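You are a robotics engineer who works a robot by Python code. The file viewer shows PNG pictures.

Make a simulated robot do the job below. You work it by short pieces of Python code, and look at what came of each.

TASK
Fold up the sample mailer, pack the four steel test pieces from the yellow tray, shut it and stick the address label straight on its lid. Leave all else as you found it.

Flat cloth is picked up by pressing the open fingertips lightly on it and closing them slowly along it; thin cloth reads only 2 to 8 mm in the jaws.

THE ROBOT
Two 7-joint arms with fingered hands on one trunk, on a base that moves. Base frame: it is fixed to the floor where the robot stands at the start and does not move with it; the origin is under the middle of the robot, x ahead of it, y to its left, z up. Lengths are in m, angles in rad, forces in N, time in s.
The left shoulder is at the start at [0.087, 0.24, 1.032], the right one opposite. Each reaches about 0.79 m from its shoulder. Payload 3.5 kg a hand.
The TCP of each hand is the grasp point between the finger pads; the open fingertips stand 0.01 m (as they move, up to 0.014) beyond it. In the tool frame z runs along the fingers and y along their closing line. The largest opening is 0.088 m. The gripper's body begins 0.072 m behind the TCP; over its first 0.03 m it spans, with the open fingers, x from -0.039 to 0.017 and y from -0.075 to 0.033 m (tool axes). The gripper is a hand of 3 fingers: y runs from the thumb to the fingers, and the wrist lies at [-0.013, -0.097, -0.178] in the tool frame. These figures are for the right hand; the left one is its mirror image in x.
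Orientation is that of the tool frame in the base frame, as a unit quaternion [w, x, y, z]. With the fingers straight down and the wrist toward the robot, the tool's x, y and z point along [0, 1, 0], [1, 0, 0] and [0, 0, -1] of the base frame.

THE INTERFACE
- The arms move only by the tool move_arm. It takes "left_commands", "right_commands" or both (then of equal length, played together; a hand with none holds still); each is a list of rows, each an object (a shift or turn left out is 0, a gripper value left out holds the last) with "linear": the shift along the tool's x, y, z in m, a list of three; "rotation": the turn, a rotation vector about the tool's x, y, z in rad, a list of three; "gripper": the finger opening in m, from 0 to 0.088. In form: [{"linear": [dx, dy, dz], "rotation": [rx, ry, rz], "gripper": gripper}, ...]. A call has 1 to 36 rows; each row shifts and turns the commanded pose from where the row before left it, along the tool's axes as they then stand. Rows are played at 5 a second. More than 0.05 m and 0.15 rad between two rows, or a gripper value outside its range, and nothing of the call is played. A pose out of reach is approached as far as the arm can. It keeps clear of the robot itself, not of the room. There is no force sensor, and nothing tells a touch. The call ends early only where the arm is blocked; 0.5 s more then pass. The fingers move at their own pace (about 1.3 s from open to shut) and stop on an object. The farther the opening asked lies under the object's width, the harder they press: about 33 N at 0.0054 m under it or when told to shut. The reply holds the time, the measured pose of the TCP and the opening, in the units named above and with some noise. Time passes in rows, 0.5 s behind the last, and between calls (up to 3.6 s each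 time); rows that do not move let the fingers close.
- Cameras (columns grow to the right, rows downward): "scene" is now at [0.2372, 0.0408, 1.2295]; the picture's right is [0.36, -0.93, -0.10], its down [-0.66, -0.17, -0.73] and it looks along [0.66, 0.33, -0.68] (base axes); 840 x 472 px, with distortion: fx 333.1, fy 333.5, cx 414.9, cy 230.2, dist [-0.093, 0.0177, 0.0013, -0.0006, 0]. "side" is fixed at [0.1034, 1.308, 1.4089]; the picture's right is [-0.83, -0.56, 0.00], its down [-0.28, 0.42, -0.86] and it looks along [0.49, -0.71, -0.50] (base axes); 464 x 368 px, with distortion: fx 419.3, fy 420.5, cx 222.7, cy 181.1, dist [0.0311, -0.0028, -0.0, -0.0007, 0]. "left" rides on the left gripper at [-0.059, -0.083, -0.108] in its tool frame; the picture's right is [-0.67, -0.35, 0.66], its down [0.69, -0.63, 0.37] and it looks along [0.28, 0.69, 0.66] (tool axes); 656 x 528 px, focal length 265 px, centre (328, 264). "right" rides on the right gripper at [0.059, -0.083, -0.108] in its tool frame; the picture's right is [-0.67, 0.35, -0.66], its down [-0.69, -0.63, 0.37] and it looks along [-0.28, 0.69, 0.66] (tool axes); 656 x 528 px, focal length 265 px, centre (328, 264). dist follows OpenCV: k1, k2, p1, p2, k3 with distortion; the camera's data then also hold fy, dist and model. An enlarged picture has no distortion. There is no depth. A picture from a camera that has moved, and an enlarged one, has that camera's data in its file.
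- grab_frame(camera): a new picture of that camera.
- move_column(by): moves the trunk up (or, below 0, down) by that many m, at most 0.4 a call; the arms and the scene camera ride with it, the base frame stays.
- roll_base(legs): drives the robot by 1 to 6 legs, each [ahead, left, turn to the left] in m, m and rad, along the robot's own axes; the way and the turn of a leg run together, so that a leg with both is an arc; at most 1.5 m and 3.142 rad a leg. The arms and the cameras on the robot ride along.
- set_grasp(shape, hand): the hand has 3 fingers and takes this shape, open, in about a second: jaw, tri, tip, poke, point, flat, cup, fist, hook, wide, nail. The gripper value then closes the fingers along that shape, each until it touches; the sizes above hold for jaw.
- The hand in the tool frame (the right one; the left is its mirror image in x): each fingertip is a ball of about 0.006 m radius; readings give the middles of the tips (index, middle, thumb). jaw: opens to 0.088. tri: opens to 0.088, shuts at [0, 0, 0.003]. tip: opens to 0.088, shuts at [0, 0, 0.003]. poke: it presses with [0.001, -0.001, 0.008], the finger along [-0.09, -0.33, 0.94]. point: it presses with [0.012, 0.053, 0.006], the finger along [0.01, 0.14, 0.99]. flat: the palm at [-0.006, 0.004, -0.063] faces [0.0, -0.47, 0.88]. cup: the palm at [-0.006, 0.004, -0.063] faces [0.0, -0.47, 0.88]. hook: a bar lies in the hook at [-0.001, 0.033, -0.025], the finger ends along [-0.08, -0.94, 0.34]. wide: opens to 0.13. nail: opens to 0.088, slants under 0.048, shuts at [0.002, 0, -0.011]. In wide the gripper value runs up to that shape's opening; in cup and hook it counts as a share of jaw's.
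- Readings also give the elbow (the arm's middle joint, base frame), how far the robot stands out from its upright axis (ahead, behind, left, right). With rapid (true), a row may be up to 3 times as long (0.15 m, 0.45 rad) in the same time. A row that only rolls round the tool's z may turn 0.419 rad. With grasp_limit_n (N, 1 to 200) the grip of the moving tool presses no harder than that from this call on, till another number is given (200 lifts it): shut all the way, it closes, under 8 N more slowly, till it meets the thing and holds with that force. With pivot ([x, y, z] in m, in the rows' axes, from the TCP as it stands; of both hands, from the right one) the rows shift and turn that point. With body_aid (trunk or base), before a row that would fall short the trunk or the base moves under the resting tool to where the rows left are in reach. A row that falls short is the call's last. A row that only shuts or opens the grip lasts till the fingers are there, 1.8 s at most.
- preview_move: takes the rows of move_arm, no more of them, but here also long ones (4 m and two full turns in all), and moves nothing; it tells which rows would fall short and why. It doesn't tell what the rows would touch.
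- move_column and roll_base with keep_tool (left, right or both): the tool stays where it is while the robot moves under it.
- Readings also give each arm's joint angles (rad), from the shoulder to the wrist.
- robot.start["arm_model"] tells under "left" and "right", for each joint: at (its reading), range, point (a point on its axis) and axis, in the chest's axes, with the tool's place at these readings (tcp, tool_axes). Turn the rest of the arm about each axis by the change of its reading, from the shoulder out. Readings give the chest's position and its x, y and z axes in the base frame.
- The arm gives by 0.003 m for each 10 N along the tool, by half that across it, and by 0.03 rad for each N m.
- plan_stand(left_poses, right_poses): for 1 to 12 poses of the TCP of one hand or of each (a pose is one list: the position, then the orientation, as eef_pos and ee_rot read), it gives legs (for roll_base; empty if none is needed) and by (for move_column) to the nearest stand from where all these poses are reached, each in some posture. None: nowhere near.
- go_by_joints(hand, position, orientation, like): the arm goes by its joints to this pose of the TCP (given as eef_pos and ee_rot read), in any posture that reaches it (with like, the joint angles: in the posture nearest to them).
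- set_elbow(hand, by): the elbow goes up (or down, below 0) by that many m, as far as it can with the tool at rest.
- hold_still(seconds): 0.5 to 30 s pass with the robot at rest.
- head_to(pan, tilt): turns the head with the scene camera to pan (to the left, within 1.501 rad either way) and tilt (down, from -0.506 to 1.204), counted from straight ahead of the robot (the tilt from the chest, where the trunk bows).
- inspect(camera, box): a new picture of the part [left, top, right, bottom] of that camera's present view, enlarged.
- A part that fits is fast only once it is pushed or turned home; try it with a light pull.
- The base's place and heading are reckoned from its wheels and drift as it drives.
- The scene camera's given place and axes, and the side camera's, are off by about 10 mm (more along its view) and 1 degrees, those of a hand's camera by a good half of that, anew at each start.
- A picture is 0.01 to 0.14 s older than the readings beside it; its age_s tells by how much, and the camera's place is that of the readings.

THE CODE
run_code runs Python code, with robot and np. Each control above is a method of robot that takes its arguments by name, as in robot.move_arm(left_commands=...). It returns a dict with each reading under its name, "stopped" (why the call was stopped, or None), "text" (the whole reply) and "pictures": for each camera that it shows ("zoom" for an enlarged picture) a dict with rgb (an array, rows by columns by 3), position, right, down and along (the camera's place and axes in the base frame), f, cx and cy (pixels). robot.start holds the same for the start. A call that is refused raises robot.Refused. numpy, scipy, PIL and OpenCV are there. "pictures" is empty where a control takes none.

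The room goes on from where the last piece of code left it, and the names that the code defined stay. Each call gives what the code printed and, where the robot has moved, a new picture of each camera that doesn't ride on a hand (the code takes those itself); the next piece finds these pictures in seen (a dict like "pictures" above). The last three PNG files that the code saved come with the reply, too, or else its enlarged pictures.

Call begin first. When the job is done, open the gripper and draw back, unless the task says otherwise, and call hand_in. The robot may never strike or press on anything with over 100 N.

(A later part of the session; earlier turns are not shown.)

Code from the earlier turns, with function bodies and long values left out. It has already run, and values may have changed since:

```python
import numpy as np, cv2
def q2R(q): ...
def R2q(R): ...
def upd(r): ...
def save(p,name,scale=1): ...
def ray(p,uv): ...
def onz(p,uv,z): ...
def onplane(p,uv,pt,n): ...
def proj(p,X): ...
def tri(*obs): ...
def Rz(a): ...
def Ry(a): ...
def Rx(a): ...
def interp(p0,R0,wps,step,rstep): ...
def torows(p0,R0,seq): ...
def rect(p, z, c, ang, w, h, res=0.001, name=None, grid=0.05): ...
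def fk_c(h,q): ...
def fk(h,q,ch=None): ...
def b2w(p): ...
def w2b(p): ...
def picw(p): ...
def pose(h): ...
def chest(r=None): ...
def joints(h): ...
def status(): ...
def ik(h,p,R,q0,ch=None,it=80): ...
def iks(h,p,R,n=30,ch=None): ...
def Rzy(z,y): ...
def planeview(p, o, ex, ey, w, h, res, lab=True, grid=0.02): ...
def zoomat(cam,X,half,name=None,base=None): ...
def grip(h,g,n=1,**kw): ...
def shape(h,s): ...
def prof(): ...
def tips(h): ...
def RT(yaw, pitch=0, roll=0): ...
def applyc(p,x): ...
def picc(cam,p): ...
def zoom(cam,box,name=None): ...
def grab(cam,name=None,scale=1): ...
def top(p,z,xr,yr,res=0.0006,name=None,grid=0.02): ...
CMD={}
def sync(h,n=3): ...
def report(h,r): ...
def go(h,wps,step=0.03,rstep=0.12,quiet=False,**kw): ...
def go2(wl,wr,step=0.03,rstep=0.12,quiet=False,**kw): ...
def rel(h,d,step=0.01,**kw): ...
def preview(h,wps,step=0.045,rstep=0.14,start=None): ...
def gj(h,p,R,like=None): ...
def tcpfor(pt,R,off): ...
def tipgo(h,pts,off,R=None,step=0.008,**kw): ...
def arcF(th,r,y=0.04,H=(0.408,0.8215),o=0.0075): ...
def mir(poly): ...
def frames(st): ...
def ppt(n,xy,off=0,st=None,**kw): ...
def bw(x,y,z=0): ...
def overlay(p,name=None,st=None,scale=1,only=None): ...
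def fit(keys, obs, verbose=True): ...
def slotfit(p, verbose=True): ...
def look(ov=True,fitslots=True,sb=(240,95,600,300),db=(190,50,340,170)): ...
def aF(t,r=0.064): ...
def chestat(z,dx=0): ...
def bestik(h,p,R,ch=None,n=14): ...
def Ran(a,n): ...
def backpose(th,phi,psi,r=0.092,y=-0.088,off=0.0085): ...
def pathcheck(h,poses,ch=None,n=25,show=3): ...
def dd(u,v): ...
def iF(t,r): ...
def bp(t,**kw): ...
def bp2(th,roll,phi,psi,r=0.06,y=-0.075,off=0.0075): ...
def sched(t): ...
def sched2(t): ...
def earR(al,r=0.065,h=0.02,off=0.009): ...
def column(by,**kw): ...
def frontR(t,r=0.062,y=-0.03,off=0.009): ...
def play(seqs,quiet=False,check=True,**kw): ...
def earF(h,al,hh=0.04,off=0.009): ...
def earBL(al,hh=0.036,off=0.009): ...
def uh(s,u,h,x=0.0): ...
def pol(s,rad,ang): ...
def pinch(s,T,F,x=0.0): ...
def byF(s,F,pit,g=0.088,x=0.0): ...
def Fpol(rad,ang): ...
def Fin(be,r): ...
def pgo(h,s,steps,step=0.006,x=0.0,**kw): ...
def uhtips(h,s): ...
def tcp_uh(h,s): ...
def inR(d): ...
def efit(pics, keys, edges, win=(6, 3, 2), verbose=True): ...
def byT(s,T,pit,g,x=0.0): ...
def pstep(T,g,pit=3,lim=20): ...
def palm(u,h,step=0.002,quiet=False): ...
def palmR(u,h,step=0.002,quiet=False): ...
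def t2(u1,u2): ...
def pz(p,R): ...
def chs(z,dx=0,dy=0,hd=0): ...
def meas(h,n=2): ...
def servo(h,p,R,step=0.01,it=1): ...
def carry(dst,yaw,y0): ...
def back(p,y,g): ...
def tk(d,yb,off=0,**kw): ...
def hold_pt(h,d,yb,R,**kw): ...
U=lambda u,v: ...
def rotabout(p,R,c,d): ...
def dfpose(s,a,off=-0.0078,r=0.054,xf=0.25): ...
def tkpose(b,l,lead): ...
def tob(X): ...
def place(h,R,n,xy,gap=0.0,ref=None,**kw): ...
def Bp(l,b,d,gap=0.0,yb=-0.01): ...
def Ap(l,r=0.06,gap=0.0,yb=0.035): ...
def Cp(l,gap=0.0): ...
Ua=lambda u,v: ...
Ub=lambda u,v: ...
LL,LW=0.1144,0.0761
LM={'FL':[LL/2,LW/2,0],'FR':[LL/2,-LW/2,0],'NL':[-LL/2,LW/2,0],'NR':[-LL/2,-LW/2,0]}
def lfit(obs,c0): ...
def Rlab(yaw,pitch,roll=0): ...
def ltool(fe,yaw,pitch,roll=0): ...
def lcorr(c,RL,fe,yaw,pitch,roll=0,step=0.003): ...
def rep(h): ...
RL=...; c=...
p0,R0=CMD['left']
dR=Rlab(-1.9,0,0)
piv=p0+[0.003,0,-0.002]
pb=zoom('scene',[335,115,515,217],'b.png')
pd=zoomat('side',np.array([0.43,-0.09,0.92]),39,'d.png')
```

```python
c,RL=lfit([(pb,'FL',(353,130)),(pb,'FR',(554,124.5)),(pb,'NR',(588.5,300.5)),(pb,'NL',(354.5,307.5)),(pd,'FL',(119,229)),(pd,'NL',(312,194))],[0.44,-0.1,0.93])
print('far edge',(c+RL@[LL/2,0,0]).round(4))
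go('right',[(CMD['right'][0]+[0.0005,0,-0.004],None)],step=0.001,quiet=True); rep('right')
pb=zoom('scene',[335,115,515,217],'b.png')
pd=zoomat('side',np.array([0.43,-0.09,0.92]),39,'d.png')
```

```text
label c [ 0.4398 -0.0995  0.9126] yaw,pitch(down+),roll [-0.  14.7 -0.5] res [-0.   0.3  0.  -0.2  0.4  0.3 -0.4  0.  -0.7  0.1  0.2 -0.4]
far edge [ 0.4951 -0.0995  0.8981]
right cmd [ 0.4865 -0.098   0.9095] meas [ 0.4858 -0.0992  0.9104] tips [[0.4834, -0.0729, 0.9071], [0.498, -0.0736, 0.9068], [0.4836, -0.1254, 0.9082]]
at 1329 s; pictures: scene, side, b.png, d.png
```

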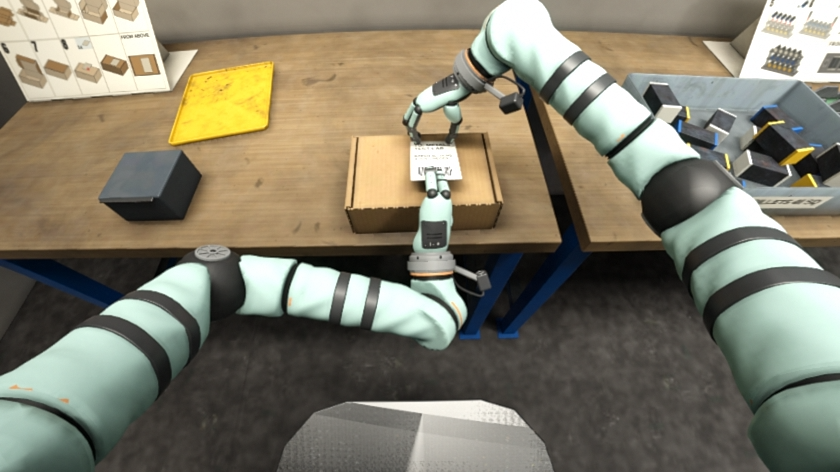

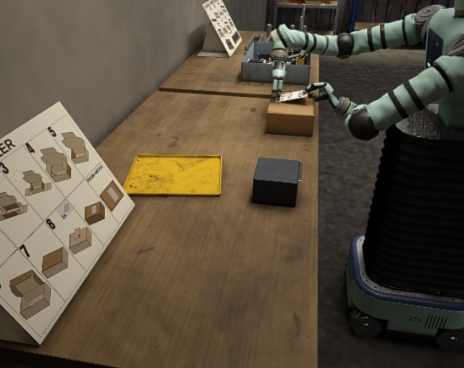

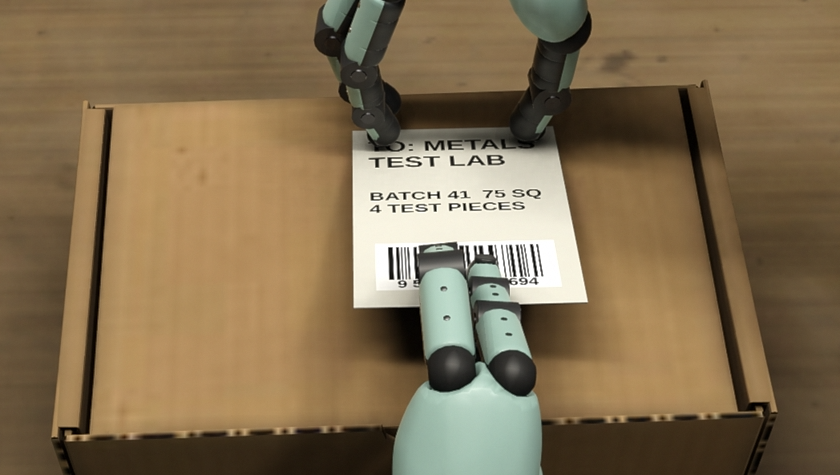

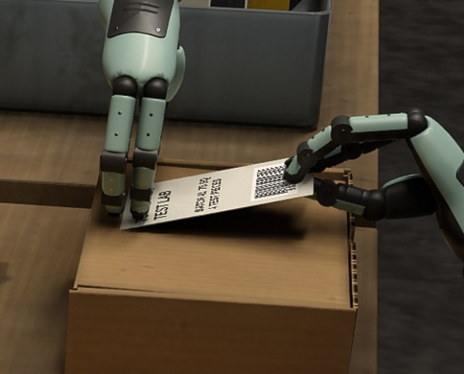

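```python
p0,R0=CMD['left']
dR=Rlab(0.7,0,0); piv=np.array([0.487,-0.099,0.9])
go('left',[(piv+dR@(p0-piv),dR@R0)],step=0.0007,rstep=0.006)
pb0=zoom('scene',[335,115,515,217],'b0.png')
p0,R0=CMD['left']
go('left',[(p0+[0,0,0.0005],R0,0.006),(p0+[0,0,0.001],R0,0.008),(p0+[0,0,0.0015],R0,0.008)],step=0.001)
rep('left'); rep('right')
pb=zoom('scene',[335,115,515,217],'b.png')
pd=zoomat('side',np.array([0.43,-0.09,0.92]),39,'d.png')
```

```text
left at [ 0.3902 -0.1009  0.9265] err [ 0.4 -1.3 -1.1] rot 0.1 g 0.0001 t 1330.6
left at [ 0.3917 -0.0991  0.9277] err [ 1.8  0.5 -1.4] rot 0.1 g 0.0128 t 1332.4
left cmd [ 0.3899 -0.0996  0.9291] meas [ 0.3916 -0.0992  0.9277] tips [[0.3963, -0.1038, 0.9372], [0.3951, -0.0884, 0.9373], [0.3915, -0.0992, 0.9134]]
right cmd [ 0.4865 -0.098   0.9095] meas [ 0.4858 -0.0991  0.9101] tips [[0.4833, -0.0728, 0.9068], [0.4979, -0.0736, 0.9064], [0.4848, -0.1265, 0.907]]
at 1333 s; pictures: scene, side, b0.png, b.png, d.png
```

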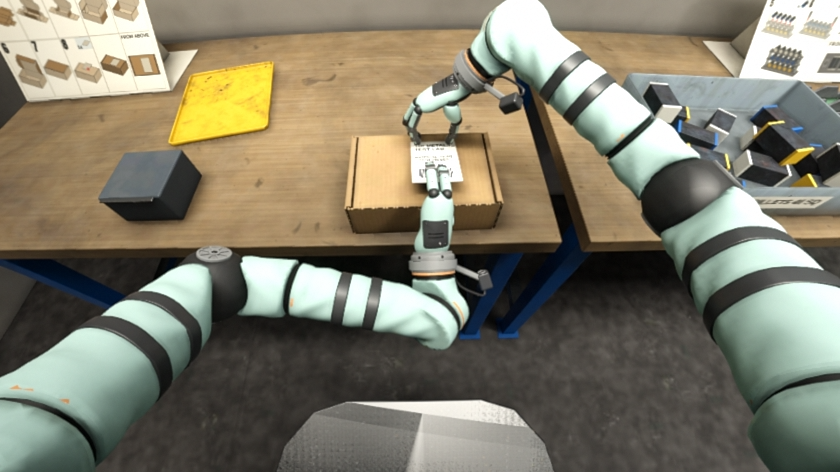

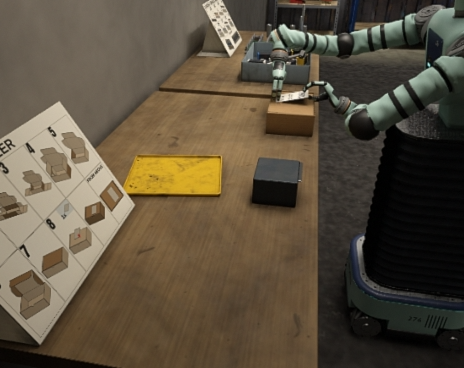

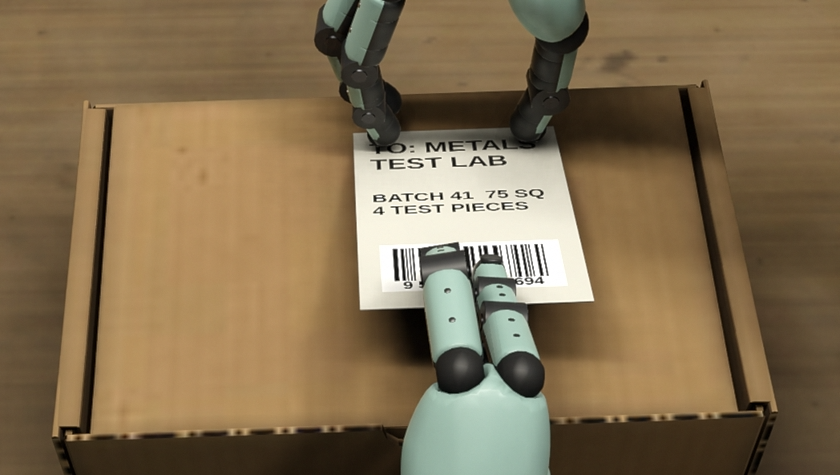

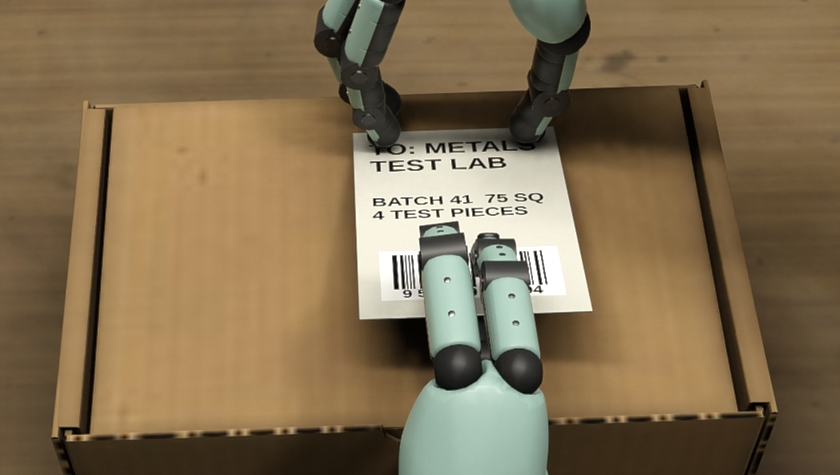

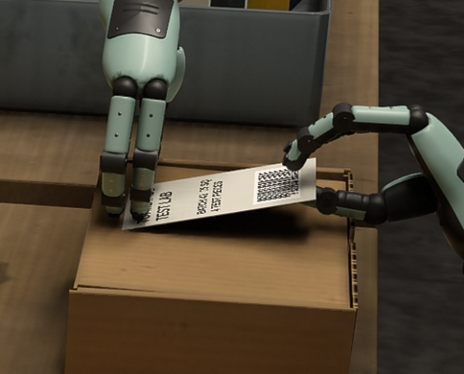

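```python
c,RL=lfit([(pb,'FL',(353,132.5)),(pb,'FR',(553.5,126.5)),(pb,'NR',(593,310.5)),(pb,'NL',(359.5,319.5)),(pd,'FL',(122,230)),(pd,'NL',(316,200))],[0.44,-0.1,0.93])
print('far edge',(c+RL@[LL/2,0,0]).round(4))
go('right',[(CMD['right'][0]+[0,0,-0.0012],None)],step=0.001,quiet=True); rep('right')
rel('left',[-0.009,0,0],step=0.0015); rep('left')
pb=zoom('scene',[335,115,515,217],'b.png')
pd=zoomat('side',np.array([0.43,-0.09,0.92]),39,'d.png')
```

```text
label c [ 0.4384 -0.1002  0.9106] yaw,pitch(down+),roll [ 0.9 12.9 -0.3] res [-0.1  0.9  0.1 -0.5 -0.3  0.5  0.1  0.2 -1.1 -0.4 -0.2 -1. ]
far edge [ 0.4941 -0.0993  0.8977]
right cmd [ 0.4865 -0.098   0.9083] meas [ 0.4856 -0.0986  0.9102] tips [[0.4831, -0.0723, 0.9066], [0.4977, -0.073, 0.9062], [0.4839, -0.1256, 0.9077]]
left at [ 0.3827 -0.0996  0.9282] err [ 1.9  0.  -0.9] rot 0.2 g 0.0086 t 1336.1
left cmd [ 0.3809 -0.0996  0.9291] meas [ 0.3828 -0.0996  0.9282] tips [[0.3877, -0.1041, 0.9377], [0.3864, -0.0887, 0.9378], [0.3824, -0.0994, 0.9156]]
at 1337 s; pictures: scene, side, b.png, d.png
```

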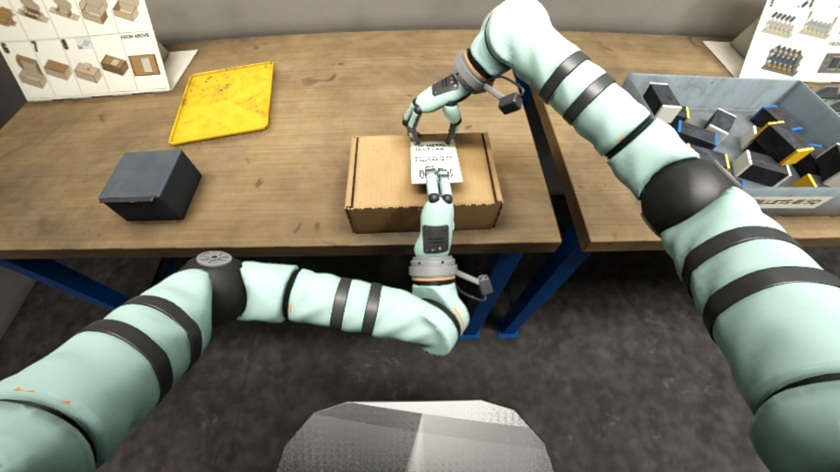

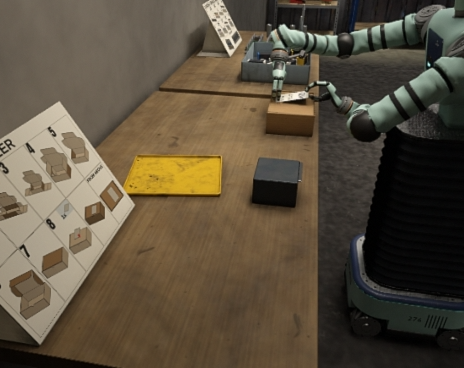

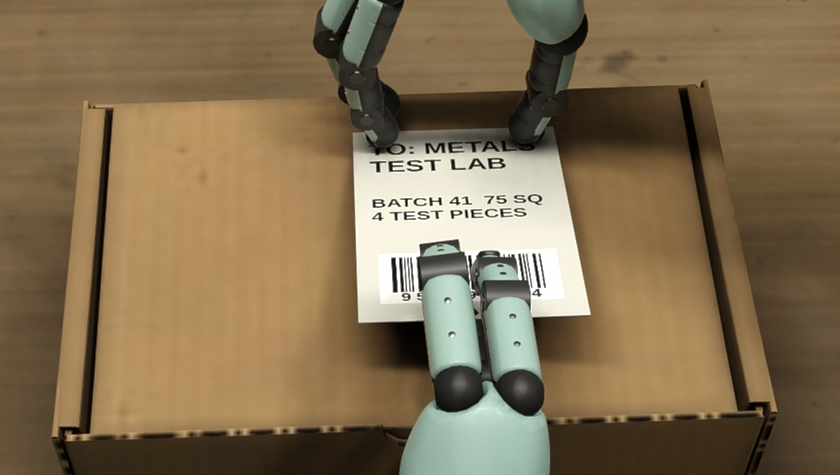

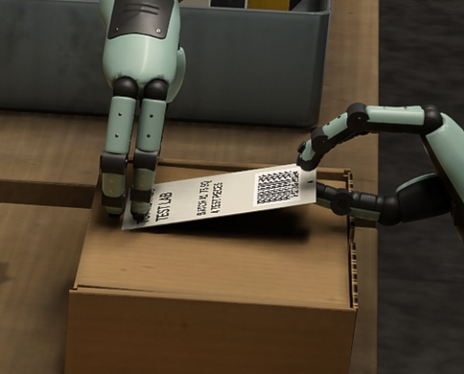

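```python
rel('left',[-0.007,0,-0.002],step=0.001); rep('left')
pd0=zoomat('side',np.array([0.43,-0.09,0.92]),39,'d0.png')
rel('left',[-0.009,0,-0.002],step=0.001); rep('left'); rep('right')
pb=zoom('scene',[335,115,515,217],'b.png')
pd=zoomat('side',np.array([0.43,-0.09,0.92]),39,'d.png')
```

```text
left at [ 0.3752 -0.1016  0.926 ] err [ 1.3 -1.9 -1.1] rot 0.2 g 0.0126 t 1338.5
left cmd [ 0.3739 -0.0996  0.9271] meas [ 0.375  -0.1015  0.926 ] tips [[0.3796, -0.1061, 0.9355], [0.3784, -0.0907, 0.9356], [0.3756, -0.1016, 0.9114]]
left at [ 0.3663 -0.1017  0.9244] err [ 1.4 -2.1 -0.7] rot 0.1 g 0.008 t 1341.3
left cmd [ 0.3649 -0.0996  0.9251] meas [ 0.3663 -0.1017  0.9244] tips [[0.3711, -0.1064, 0.9339], [0.3698, -0.091, 0.934], [0.3679, -0.1017, 0.9131]]
right cmd [ 0.4865 -0.098   0.9083] meas [ 0.4866 -0.099   0.9071] tips [[0.4838, -0.0725, 0.9048], [0.4987, -0.0735, 0.9034], [0.4842, -0.1262, 0.9036]]
at 1342 s; pictures: scene, side, d0.png, b.png, d.png
```

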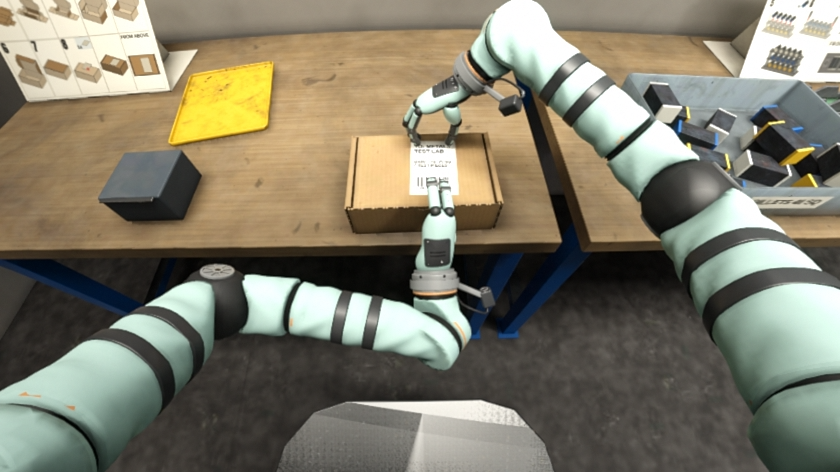

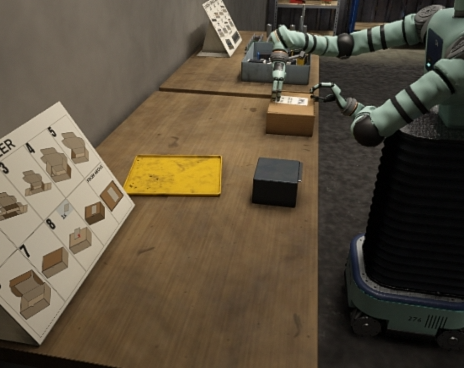

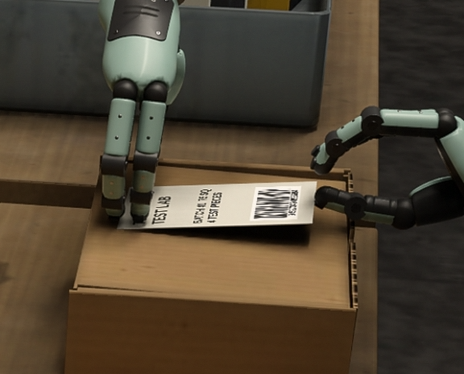

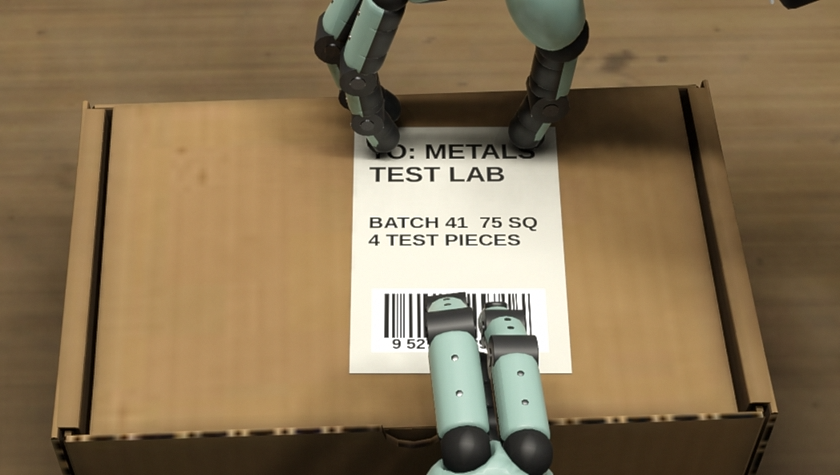

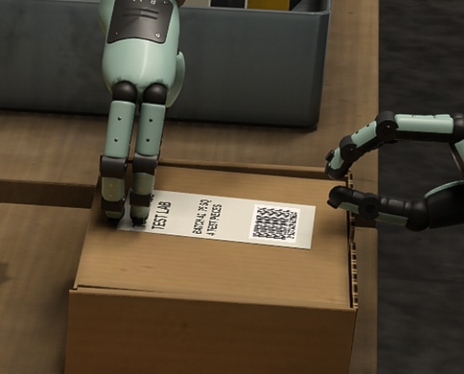

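```python
c,RL=lfit([(pb,'FL',(354.5,127.5)),(pb,'FR',(556,126.5)),(pb,'NR',(572,374)),(pb,'NL',(349,373)),(pd,'FL',(117,229)),(pd,'NL',(311,249)),(pd,'NR',(315,207))],[0.44,-0.1,0.9])
for k in LM: print(k,(c+RL@np.array(LM[k])).round(4))
for n,uv in [('FL',(354.5,127.5)),('FR',(556,126.5)),('NR',(572,374)),('NL',(349,373))]: print(n,onz(pb,uv,0.8975).round(4))
```

```text
label c [ 0.4384 -0.0986  0.8959] yaw,pitch(down+),roll [-1.6 -1.8  0.1] res [ 0.  -0.3 -0.6  0.5  0.   0.1  0.3  0.8 -1.2 -0.5 -0.9 -0.3  0.7 -0.8]
FL [ 0.4966 -0.0621  0.8978]
FR [ 0.4946 -0.1381  0.8976]
NL [ 0.3823 -0.059   0.8942]
NR [ 0.3803 -0.135   0.8941]
FL [ 0.4967 -0.062   0.8975]
FR [ 0.4949 -0.1384  0.8975]
NR [ 0.3777 -0.1345  0.8975]
NL [ 0.3802 -0.0589  0.8975]
at 1342 s; pictures: none, as the robot has not moved
```

```python
rel('left',[-0.03,0,0.012],step=0.01)
p0,R0=CMD['right']
dR=Rlab(2.4,0,0); piv=np.array([0.47,-0.099,0.9])
go('right',[(p0+[0,0,-0.0006],R0),(piv+dR@(p0-piv)+[0,0,-0.0006],dR@R0)],step=0.001,rstep=0.008); rep('right')
pb=zoom('scene',[335,115,515,217],'b.png')
pd=zoomat('side',np.array([0.43,-0.09,0.92]),39,'d.png')
```

```text
left at [ 0.3344 -0.1003  0.936 ] err [-0.5 -0.7 -1.1] rot 0.2 g 0.008 t 1343.4
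right at [ 0.4866 -0.0985  0.9069] err [ 0.1 -1.2 -0.8] rot 0.4 g 0.0401 t 1345.1
right cmd [ 0.4864 -0.0973  0.9077] meas [ 0.4866 -0.0986  0.907 ] tips [[0.4829, -0.0723, 0.9047], [0.4977, -0.0727, 0.9043], [0.4863, -0.1254, 0.9031]]
at 1346 s; pictures: scene, side, b.png, d.png
```

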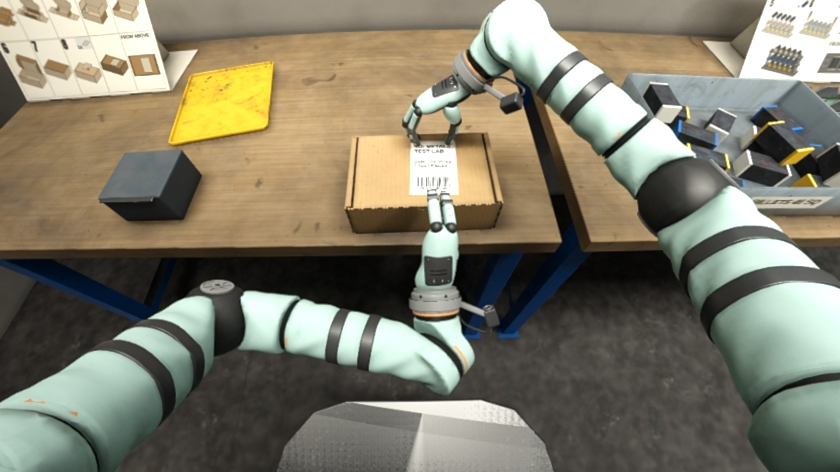

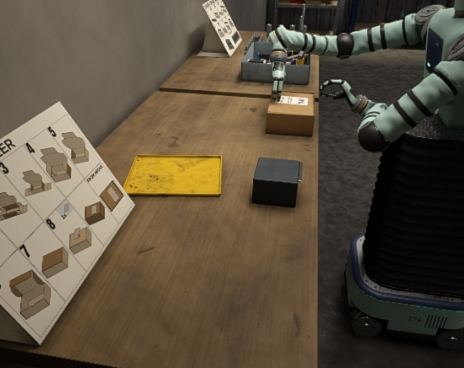

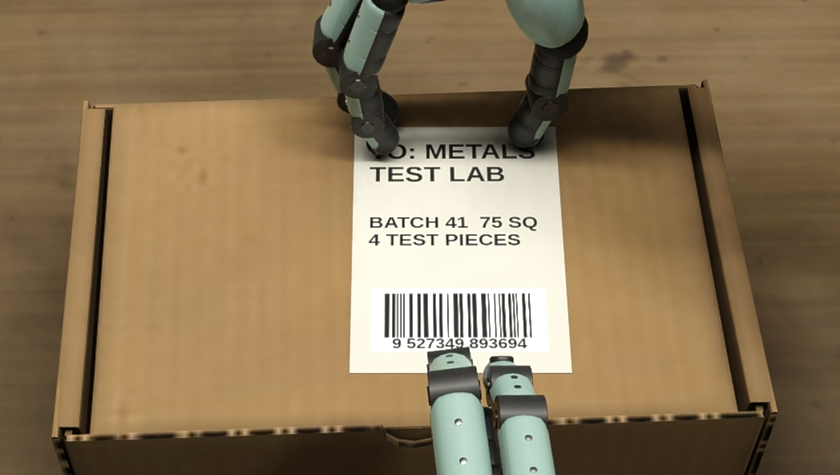

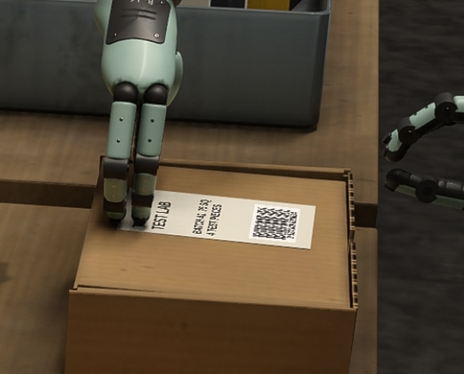

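```python
rel('left',[-0.03,0.0,0.01],step=0.015)
p0,R0=CMD['right']
Rr=RT(86,0)
go('right',[(p0+[0,0,0.008],R0),(np.array([0.468,-0.098,0.915]),Rr)],step=0.006,quiet=True); rep('right')
for z in (0.910,0.908,0.9065,0.905):
    go('right',[(np.array([0.468,-0.098,z]),Rr)],step=0.002,quiet=True); rep('right')
pb0=zoom('scene',[335,115,515,217],'b0.png')
p0,R0=CMD['right']
dR=Rlab(3.0,0,0); piv=np.array([0.468,-0.099,0.9])
go('right',[(piv+dR@(p0-piv),dR@R0)],step=0.001,rstep=0.008); rep('right')
pb=zoom('scene',[335,115,515,217],'b.png')
pd=zoomat('side',np.array([0.43,-0.09,0.92]),39,'d.png')
```

```text
left at [ 0.3052 -0.0991  0.9471] err [0.3 0.5 0. ] rot 0.2 g 0.008 t 1346.6
right cmd [ 0.468 -0.098  0.915] meas [ 0.4676 -0.099   0.9138] tips [[0.4651, -0.0725, 0.9111], [0.4796, -0.0739, 0.9098], [0.4657, -0.1261, 0.9115]]
right cmd [ 0.468 -0.098  0.91 ] meas [ 0.4684 -0.0981  0.9104] tips [[0.4656, -0.0717, 0.9078], [0.4801, -0.073, 0.9065], [0.4662, -0.1253, 0.9082]]
right cmd [ 0.468 -0.098  0.908] meas [ 0.468  -0.0991  0.9071] tips [[0.4654, -0.0727, 0.9045], [0.4789, -0.074, 0.904], [0.466, -0.1262, 0.9047]]
right cmd [ 0.468  -0.098   0.9065] meas [ 0.4696 -0.0973  0.9073] tips [[0.467, -0.071, 0.9047], [0.4805, -0.0723, 0.9042], [0.4674, -0.1237, 0.9052]]
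right cmd [ 0.468 -0.098  0.905] meas [ 0.4695 -0.0973  0.9073] tips [[0.467, -0.0708, 0.9048], [0.4815, -0.0722, 0.9048], [0.4677, -0.1238, 0.9054]]
right at [ 0.4694 -0.0978  0.9073] err [1.5 0.2 2.3] rot 0.6 g 0.0398 t 1355.0
right cmd [ 0.4679 -0.098   0.905 ] meas [ 0.4694 -0.0977  0.9075] tips [[0.4654, -0.0714, 0.9052], [0.4791, -0.0716, 0.9037], [0.4685, -0.1244, 0.9053]]
at 1356 s; pictures: scene, side, b0.png, b.png, d.png
```

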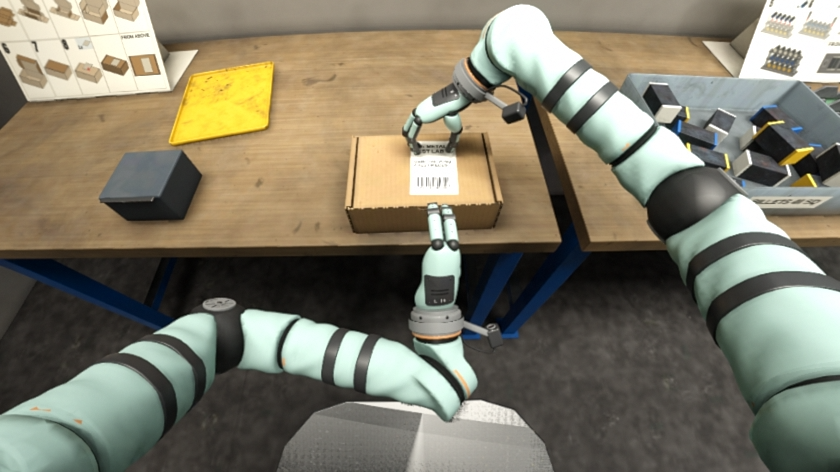

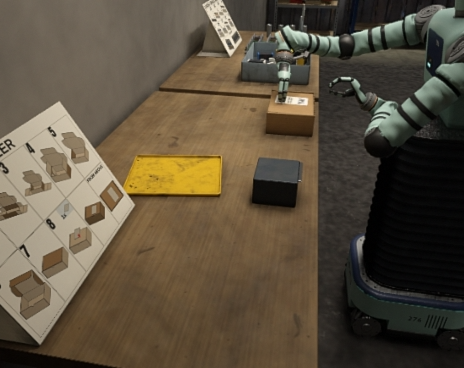

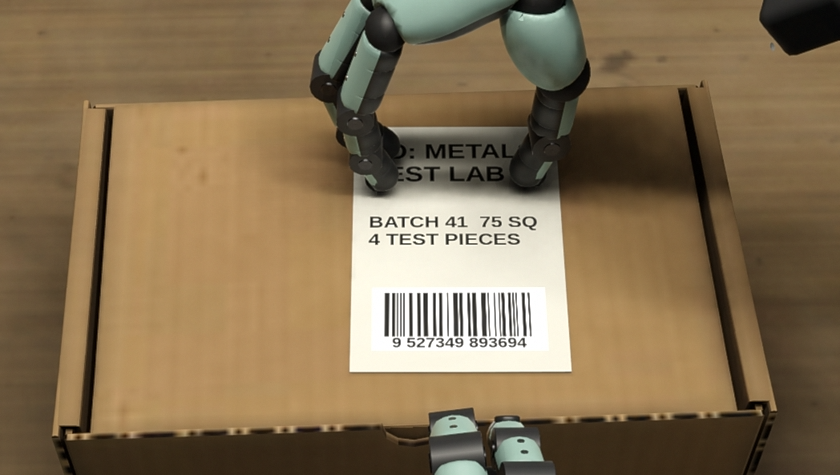

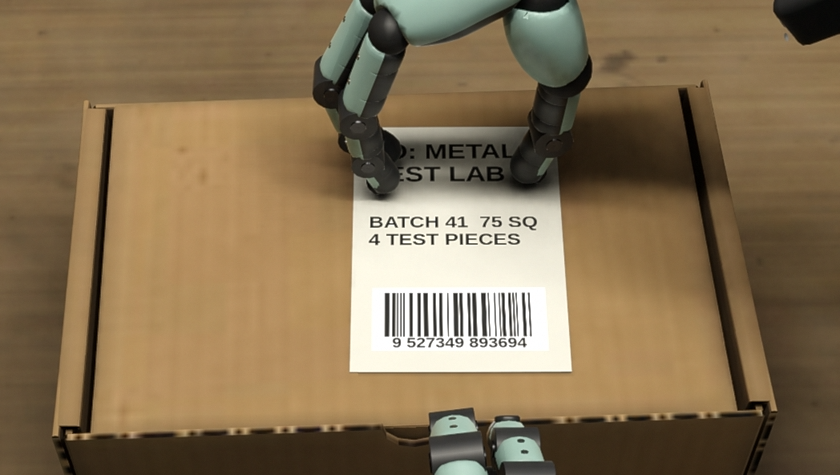

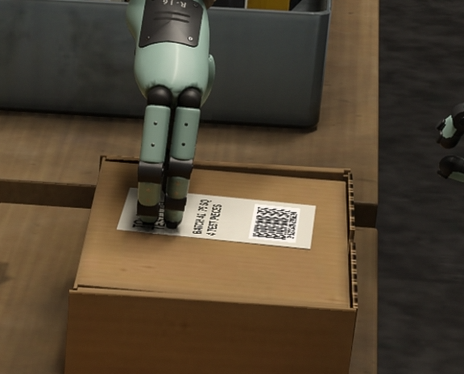

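```python
go('right',[(CMD['right'][0]+[0,0,0.012],RT(86,0))],step=0.006,quiet=True)
p0,R0=CMD['left']
go('left',[(np.array([0.315,-0.05,0.975]),R0),(np.array([0.35,0.17,1.0]),R0)],step=0.02)
Rr=RT(84,0)
for x,zs in ((0.44,(0.908,0.906,0.904)),(0.415,(0.907,0.905,0.903)),(0.392,(0.906,0.904,0.9025))):
    go('right',[(np.array([x,-0.098,0.916]),Rr)],step=0.01,quiet=True)
    for z in zs:
        go('right',[(np.array([x,-0.098,z]),Rr)],step=0.002,quiet=True); rep('right')
    upd(robot.hold_still(seconds=1.0))
    if x<0.4:
        pb=zoom('scene',[335,115,515,217],'b.png')
        pd=zoomat('side',np.array([0.43,-0.09,0.92]),39,'d.png')
    go('right',[(np.array([x,-0.098,0.916]),Rr)],step=0.006,quiet=True)
```

```text
left at [0.3504 0.1691 0.9984] err [ 0.4 -0.9 -1.6] rot 0.2 g 0.008 t 1360.4
right cmd [ 0.44  -0.098  0.908] meas [ 0.4385 -0.0993  0.907 ] tips [[0.4367, -0.0727, 0.9043], [0.4508, -0.0745, 0.9036], [0.4356, -0.1258, 0.9048]]
right cmd [ 0.44  -0.098  0.906] meas [ 0.4399 -0.0998  0.906 ] tips [[0.4381, -0.0733, 0.9034], [0.4517, -0.0759, 0.903], [0.4371, -0.1264, 0.9037]]
right cmd [ 0.44  -0.098  0.904] meas [ 0.4401 -0.1     0.906 ] tips [[0.4394, -0.0738, 0.9027], [0.4519, -0.0761, 0.9031], [0.4371, -0.1265, 0.9038]]
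right cmd [ 0.415 -0.098  0.907] meas [ 0.4148 -0.0992  0.9056] tips [[0.4131, -0.072, 0.9034], [0.4263, -0.0741, 0.9022], [0.4118, -0.1258, 0.9035]]
right cmd [ 0.415 -0.098  0.905] meas [ 0.4144 -0.0992  0.9056] tips [[0.413, -0.0719, 0.9032], [0.4261, -0.0748, 0.902], [0.4116, -0.1257, 0.9033]]
right cmd [ 0.415 -0.098  0.903] meas [ 0.4158 -0.0981  0.9045] tips [[0.4133, -0.0721, 0.9008], [0.4276, -0.0752, 0.9013], [0.4129, -0.1247, 0.9023]]
right cmd [ 0.392 -0.098  0.906] meas [ 0.3919 -0.1004  0.9048] tips [[0.3894, -0.0743, 0.9011], [0.4039, -0.0748, 0.9016], [0.3891, -0.1272, 0.9023]]
right cmd [ 0.392 -0.098  0.904] meas [ 0.3917 -0.1001  0.9028] tips [[0.3892, -0.074, 0.8992], [0.4037, -0.0745, 0.8998], [0.3889, -0.1269, 0.9001]]
right cmd [ 0.392  -0.098   0.9025] meas [ 0.3917 -0.0997  0.9024] tips [[0.3891, -0.0737, 0.8988], [0.4038, -0.0756, 0.8995], [0.3888, -0.1265, 0.8998]]
at 1382 s; pictures: scene, side, b.png, d.png
```

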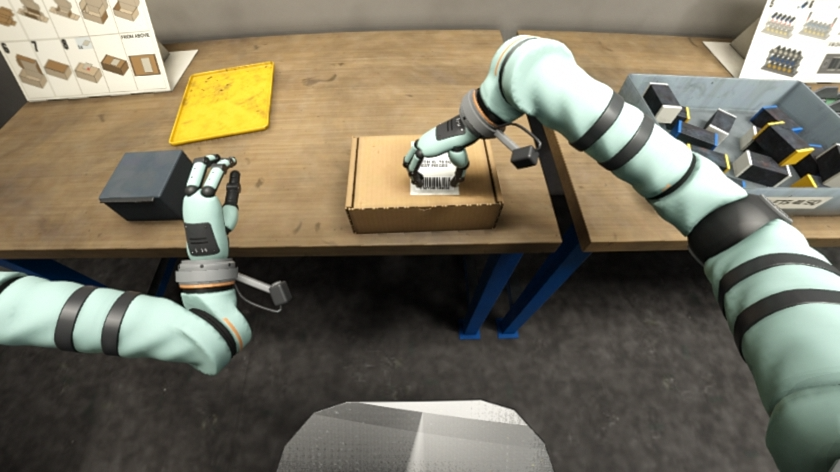

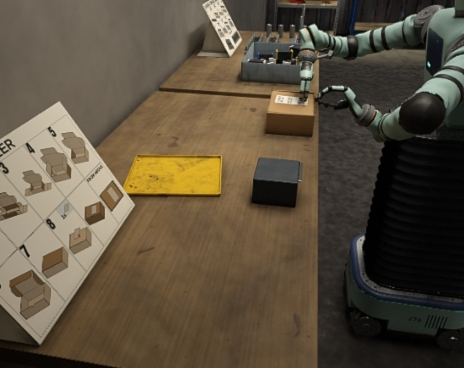

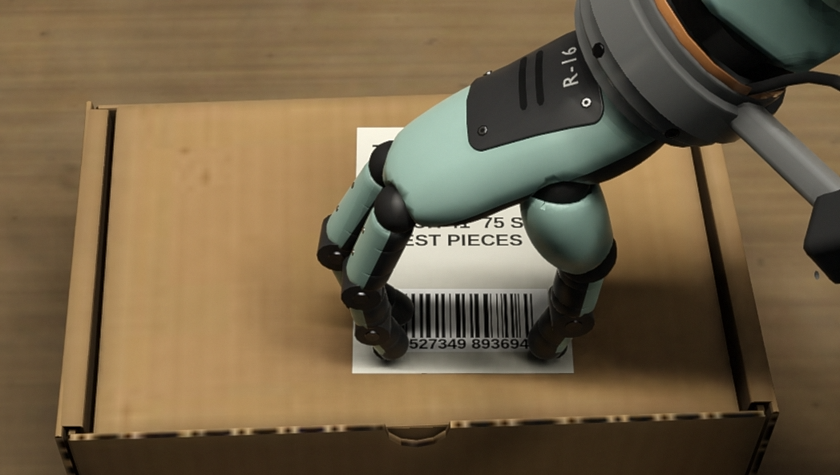

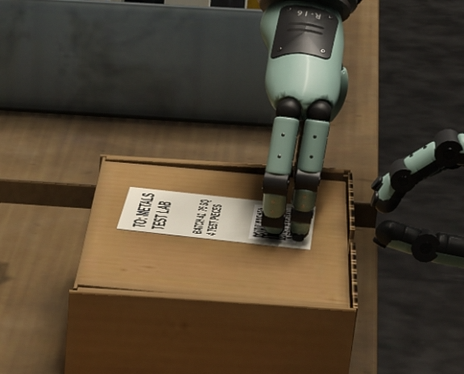

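```python
Rr=RT(86,0)
for x,zs,g in ((0.39,(0.903,0.9005),0.046),(0.479,(0.908,0.905),0.046)):
    go('right',[(np.array([x,-0.098,0.916]),Rr,g)]*2,step=0.015,quiet=True)
    for z in zs:
        go('right',[(np.array([x,-0.098,z]),Rr)],step=0.002,quiet=True); rep('right')
    upd(robot.hold_still(seconds=1.0))
    go('right',[(np.array([x,-0.098,0.918]),Rr)],step=0.006,quiet=True)
go('right',[(np.array([0.479,-0.11,0.97]),Rr),(np.array([0.44,-0.22,0.99]),RT(80,2))],step=0.02)
pb=zoom('scene',[335,115,515,217],'b.png')
pd=zoomat('side',np.array([0.43,-0.09,0.90]),39,'d.png')
pr=grab('right','r.png',1.5)
```

```text
right cmd [ 0.39  -0.098  0.903] meas [ 0.3904 -0.0983  0.9053] tips [[0.3872, -0.0685, 0.9022], [0.4018, -0.0695, 0.9019], [0.3878, -0.1281, 0.9035]]
right cmd [ 0.39   -0.098   0.9005] meas [ 0.3902 -0.0981  0.9057] tips [[0.387, -0.0685, 0.9029], [0.4016, -0.0696, 0.9026], [0.3879, -0.1274, 0.9027]]
right cmd [ 0.479 -0.098  0.908] meas [ 0.4786 -0.0981  0.9088] tips [[0.4754, -0.0683, 0.9057], [0.4891, -0.0698, 0.9055], [0.4769, -0.127, 0.9069]]
right cmd [ 0.479 -0.098  0.905] meas [ 0.4793 -0.0986  0.9069] tips [[0.4761, -0.0689, 0.9039], [0.4899, -0.0703, 0.9037], [0.4776, -0.1275, 0.9049]]
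right at [ 0.4411 -0.2244  0.9875] err [ 1.1 -4.4 -2.5] rot 0.3 g 0.0461 t 1396.0
at 1396 s; pictures: scene, side, b.png, d.png, r.png
```

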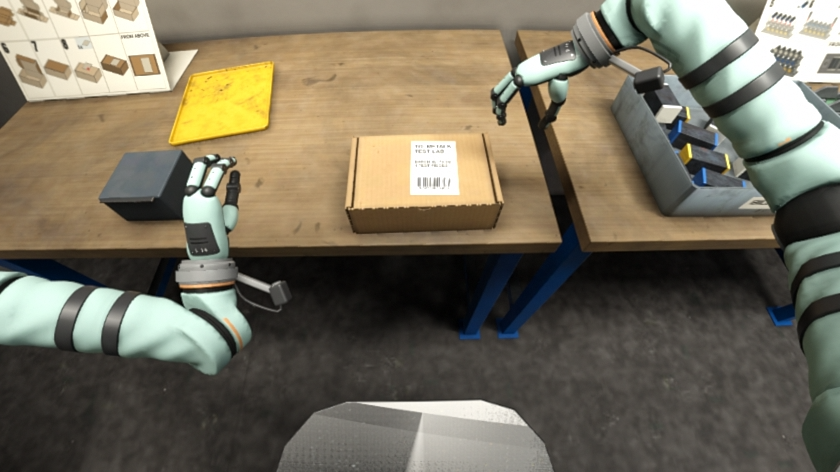

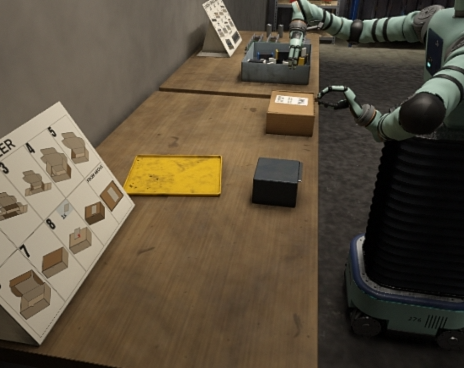

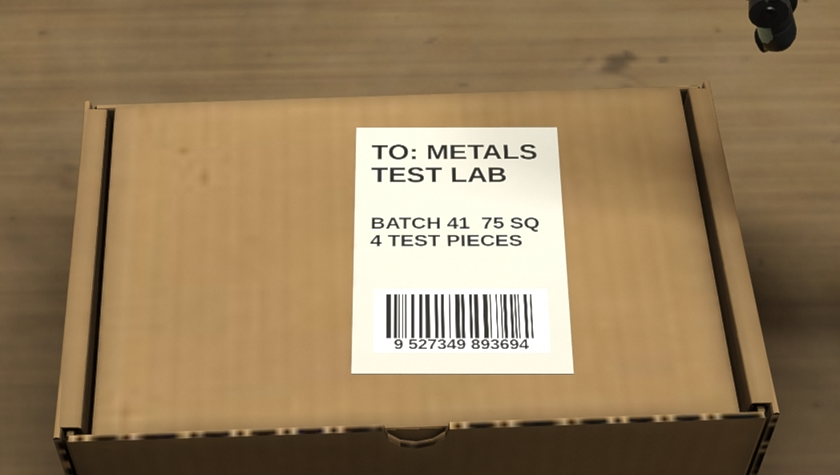

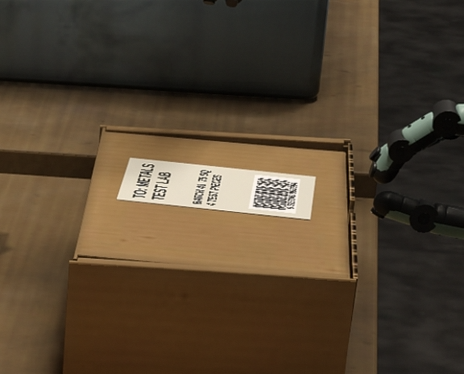

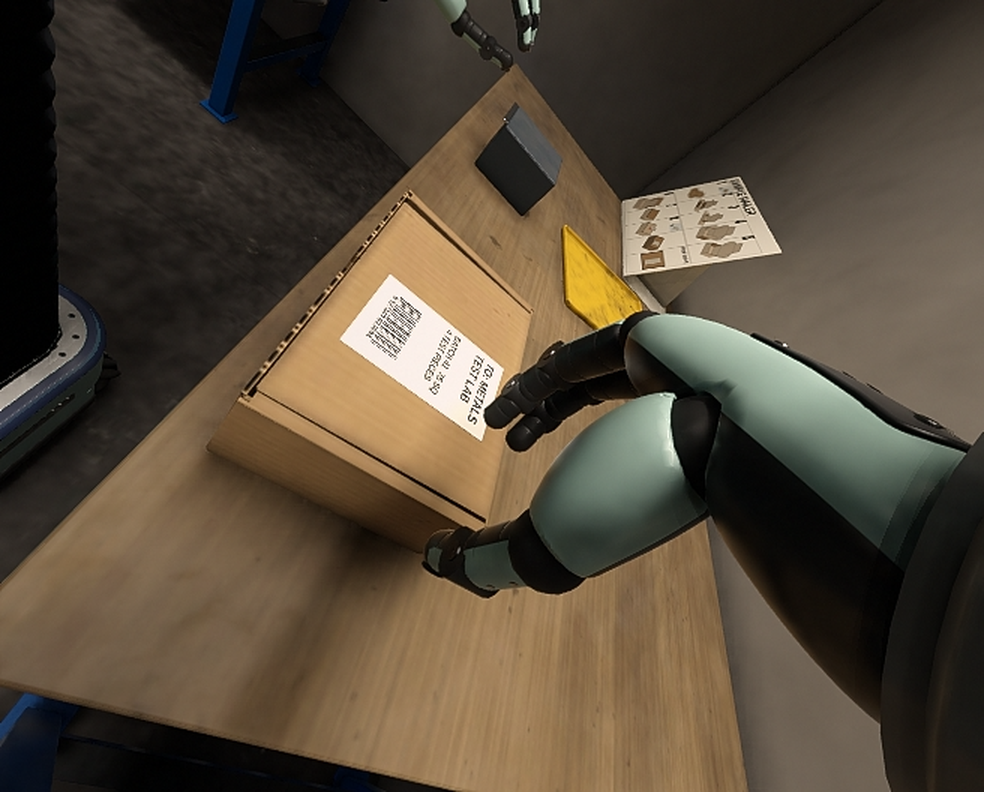

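```python
Rl=RT(-30,15)
wl=[(np.array([0.37,0.15,1.0]),RT(-15,50),0.0),(np.array([0.41,0.06,0.98]),Rl,0.0),(np.array([0.44,0.005,0.93]),Rl,0.0)]
print(preview('left',wl))
print(preview('right',[(np.array([0.392,-0.10,0.96]),RT(84,0),0.0),(np.array([0.392,-0.10,0.903]),RT(84,0),0.0)]))
```

```text
left hand would fall short: row 4, 5 (row 4: joint 3, 4 at its end (1 is at the shoulder); short by 0.005 m and 0.105 rad; another posture of the arm reaches the last pose; with body_aid the robot looks for a place from which the rows are in reach)
every row is in reach
at 1396 s; pictures: scene, side
```

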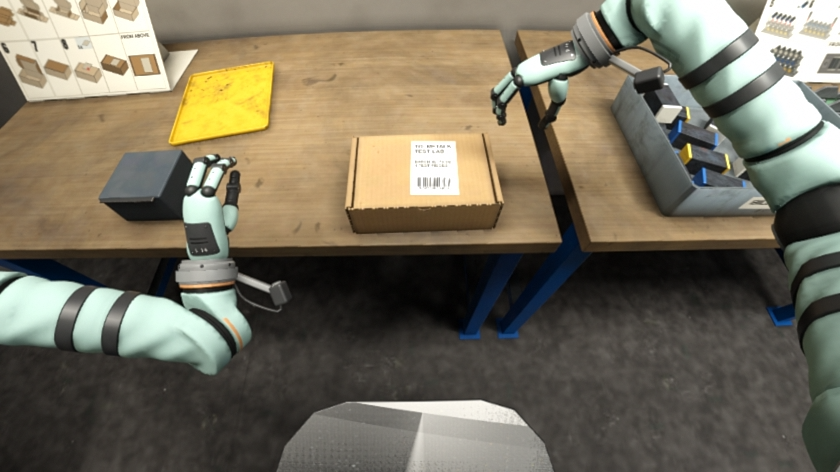

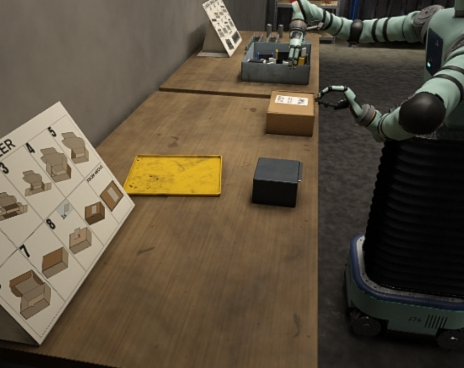

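```python
status()
for yaw,pit in ((0,45),(0,30),(-15,45),(-45,45),(-45,30),(-70,30),(-70,10),(15,30),(0,10)):
    Rl=RT(yaw,pit)
    wl=[(np.array([0.41,0.14,1.0]),RT(yaw/2,60),0.0),(np.array([0.44,0.06,0.98]),Rl,0.0),(np.array([0.45,0.005,0.93]),Rl,0.0),(np.array([0.45,0.005,0.90]),Rl,0.0)]
    print(yaw,pit,preview('left',wl)[:150])
```

```text
left [0.3494 0.1679 0.9989] z [ 0.99  0.01 -0.15] y [0.15 0.03 0.99] g 0.008 jaw j [ 1.03  1.25 -1.7   2.4   1.07  2.28 -2.  ] el [0.14 0.43 1.07]
right [ 0.4411 -0.2244  0.9875] z [ 0.01  0.03 -1.  ] y [0.17 0.98 0.03] g 0.0461 jaw j [ 1.14  0.93 -0.55  1.59  2.22 -1.7  -0.12] el [ 0.21 -0.48  1.06]
t 1396.0 chest [-0.0744 -0.0585  1.1289] base [0.2139, -0.2011, 0.408] stopped None
0 45 every row is in reach
0 30 every row is in reach
-15 45 every row is in reach
-45 45 every row is in reach
-45 30 every row is in reach
-70 30 every row is in reach
-70 10 every row is in reach
15 30 every row is in reach
0 10 every row is in reach
at 1396 s; pictures: scene, side
```

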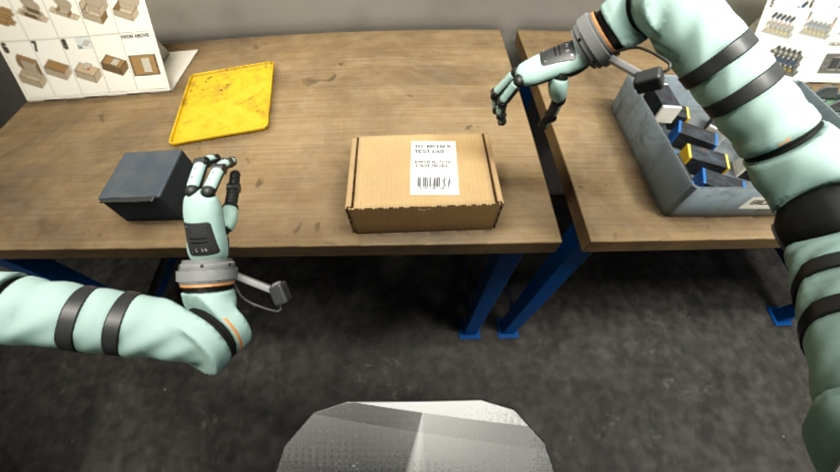

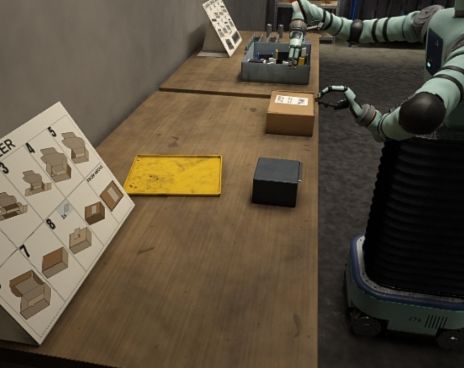

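```python
Rl=RT(-70,12)
go('left',[(np.array([0.41,0.14,1.0]),RT(-35,60),0.0),(np.array([0.44,0.06,0.98]),Rl,0.0),(np.array([0.45,0.008,0.94]),Rl,0.0),(np.array([0.45,0.008,0.918]),Rl,0.0)],step=0.02,rstep=0.08)
rep('left')
Rr=RT(84,0)
go('right',[(np.array([0.40,-0.13,0.97]),Rr,0.0),(np.array([0.396,-0.098,0.94]),Rr,0.0),(np.array([0.396,-0.098,0.914]),Rr,0.0)],step=0.015)
rep('right')
pb=zoom('scene',[335,115,515,217],'b.png')
pl=grab('left','l.png',1.5)
```

```text
left at [0.4497 0.0081 0.9171] err [-0.3  0.1 -0.9] rot 0.2 g 0.0001 t 1402.9
left cmd [0.45  0.008 0.918] meas [0.4498 0.0083 0.917 ] tips [[0.446, 0.0021, 0.9145], [0.4584, 0.0101, 0.914], [0.4505, 0.0093, 0.9146]]
right at [ 0.396  -0.0997  0.9122] err [ 0.  -1.7 -1.8] rot 0.3 g 0.0002 t 1407.0
right cmd [ 0.396 -0.098  0.914] meas [ 0.396  -0.0998  0.9122] tips [[0.3919, -0.0993, 0.91], [0.4054, -0.0999, 0.9099], [0.3992, -0.0965, 0.9128]]
at 1410 s; pictures: scene, side, b.png, l.png
```

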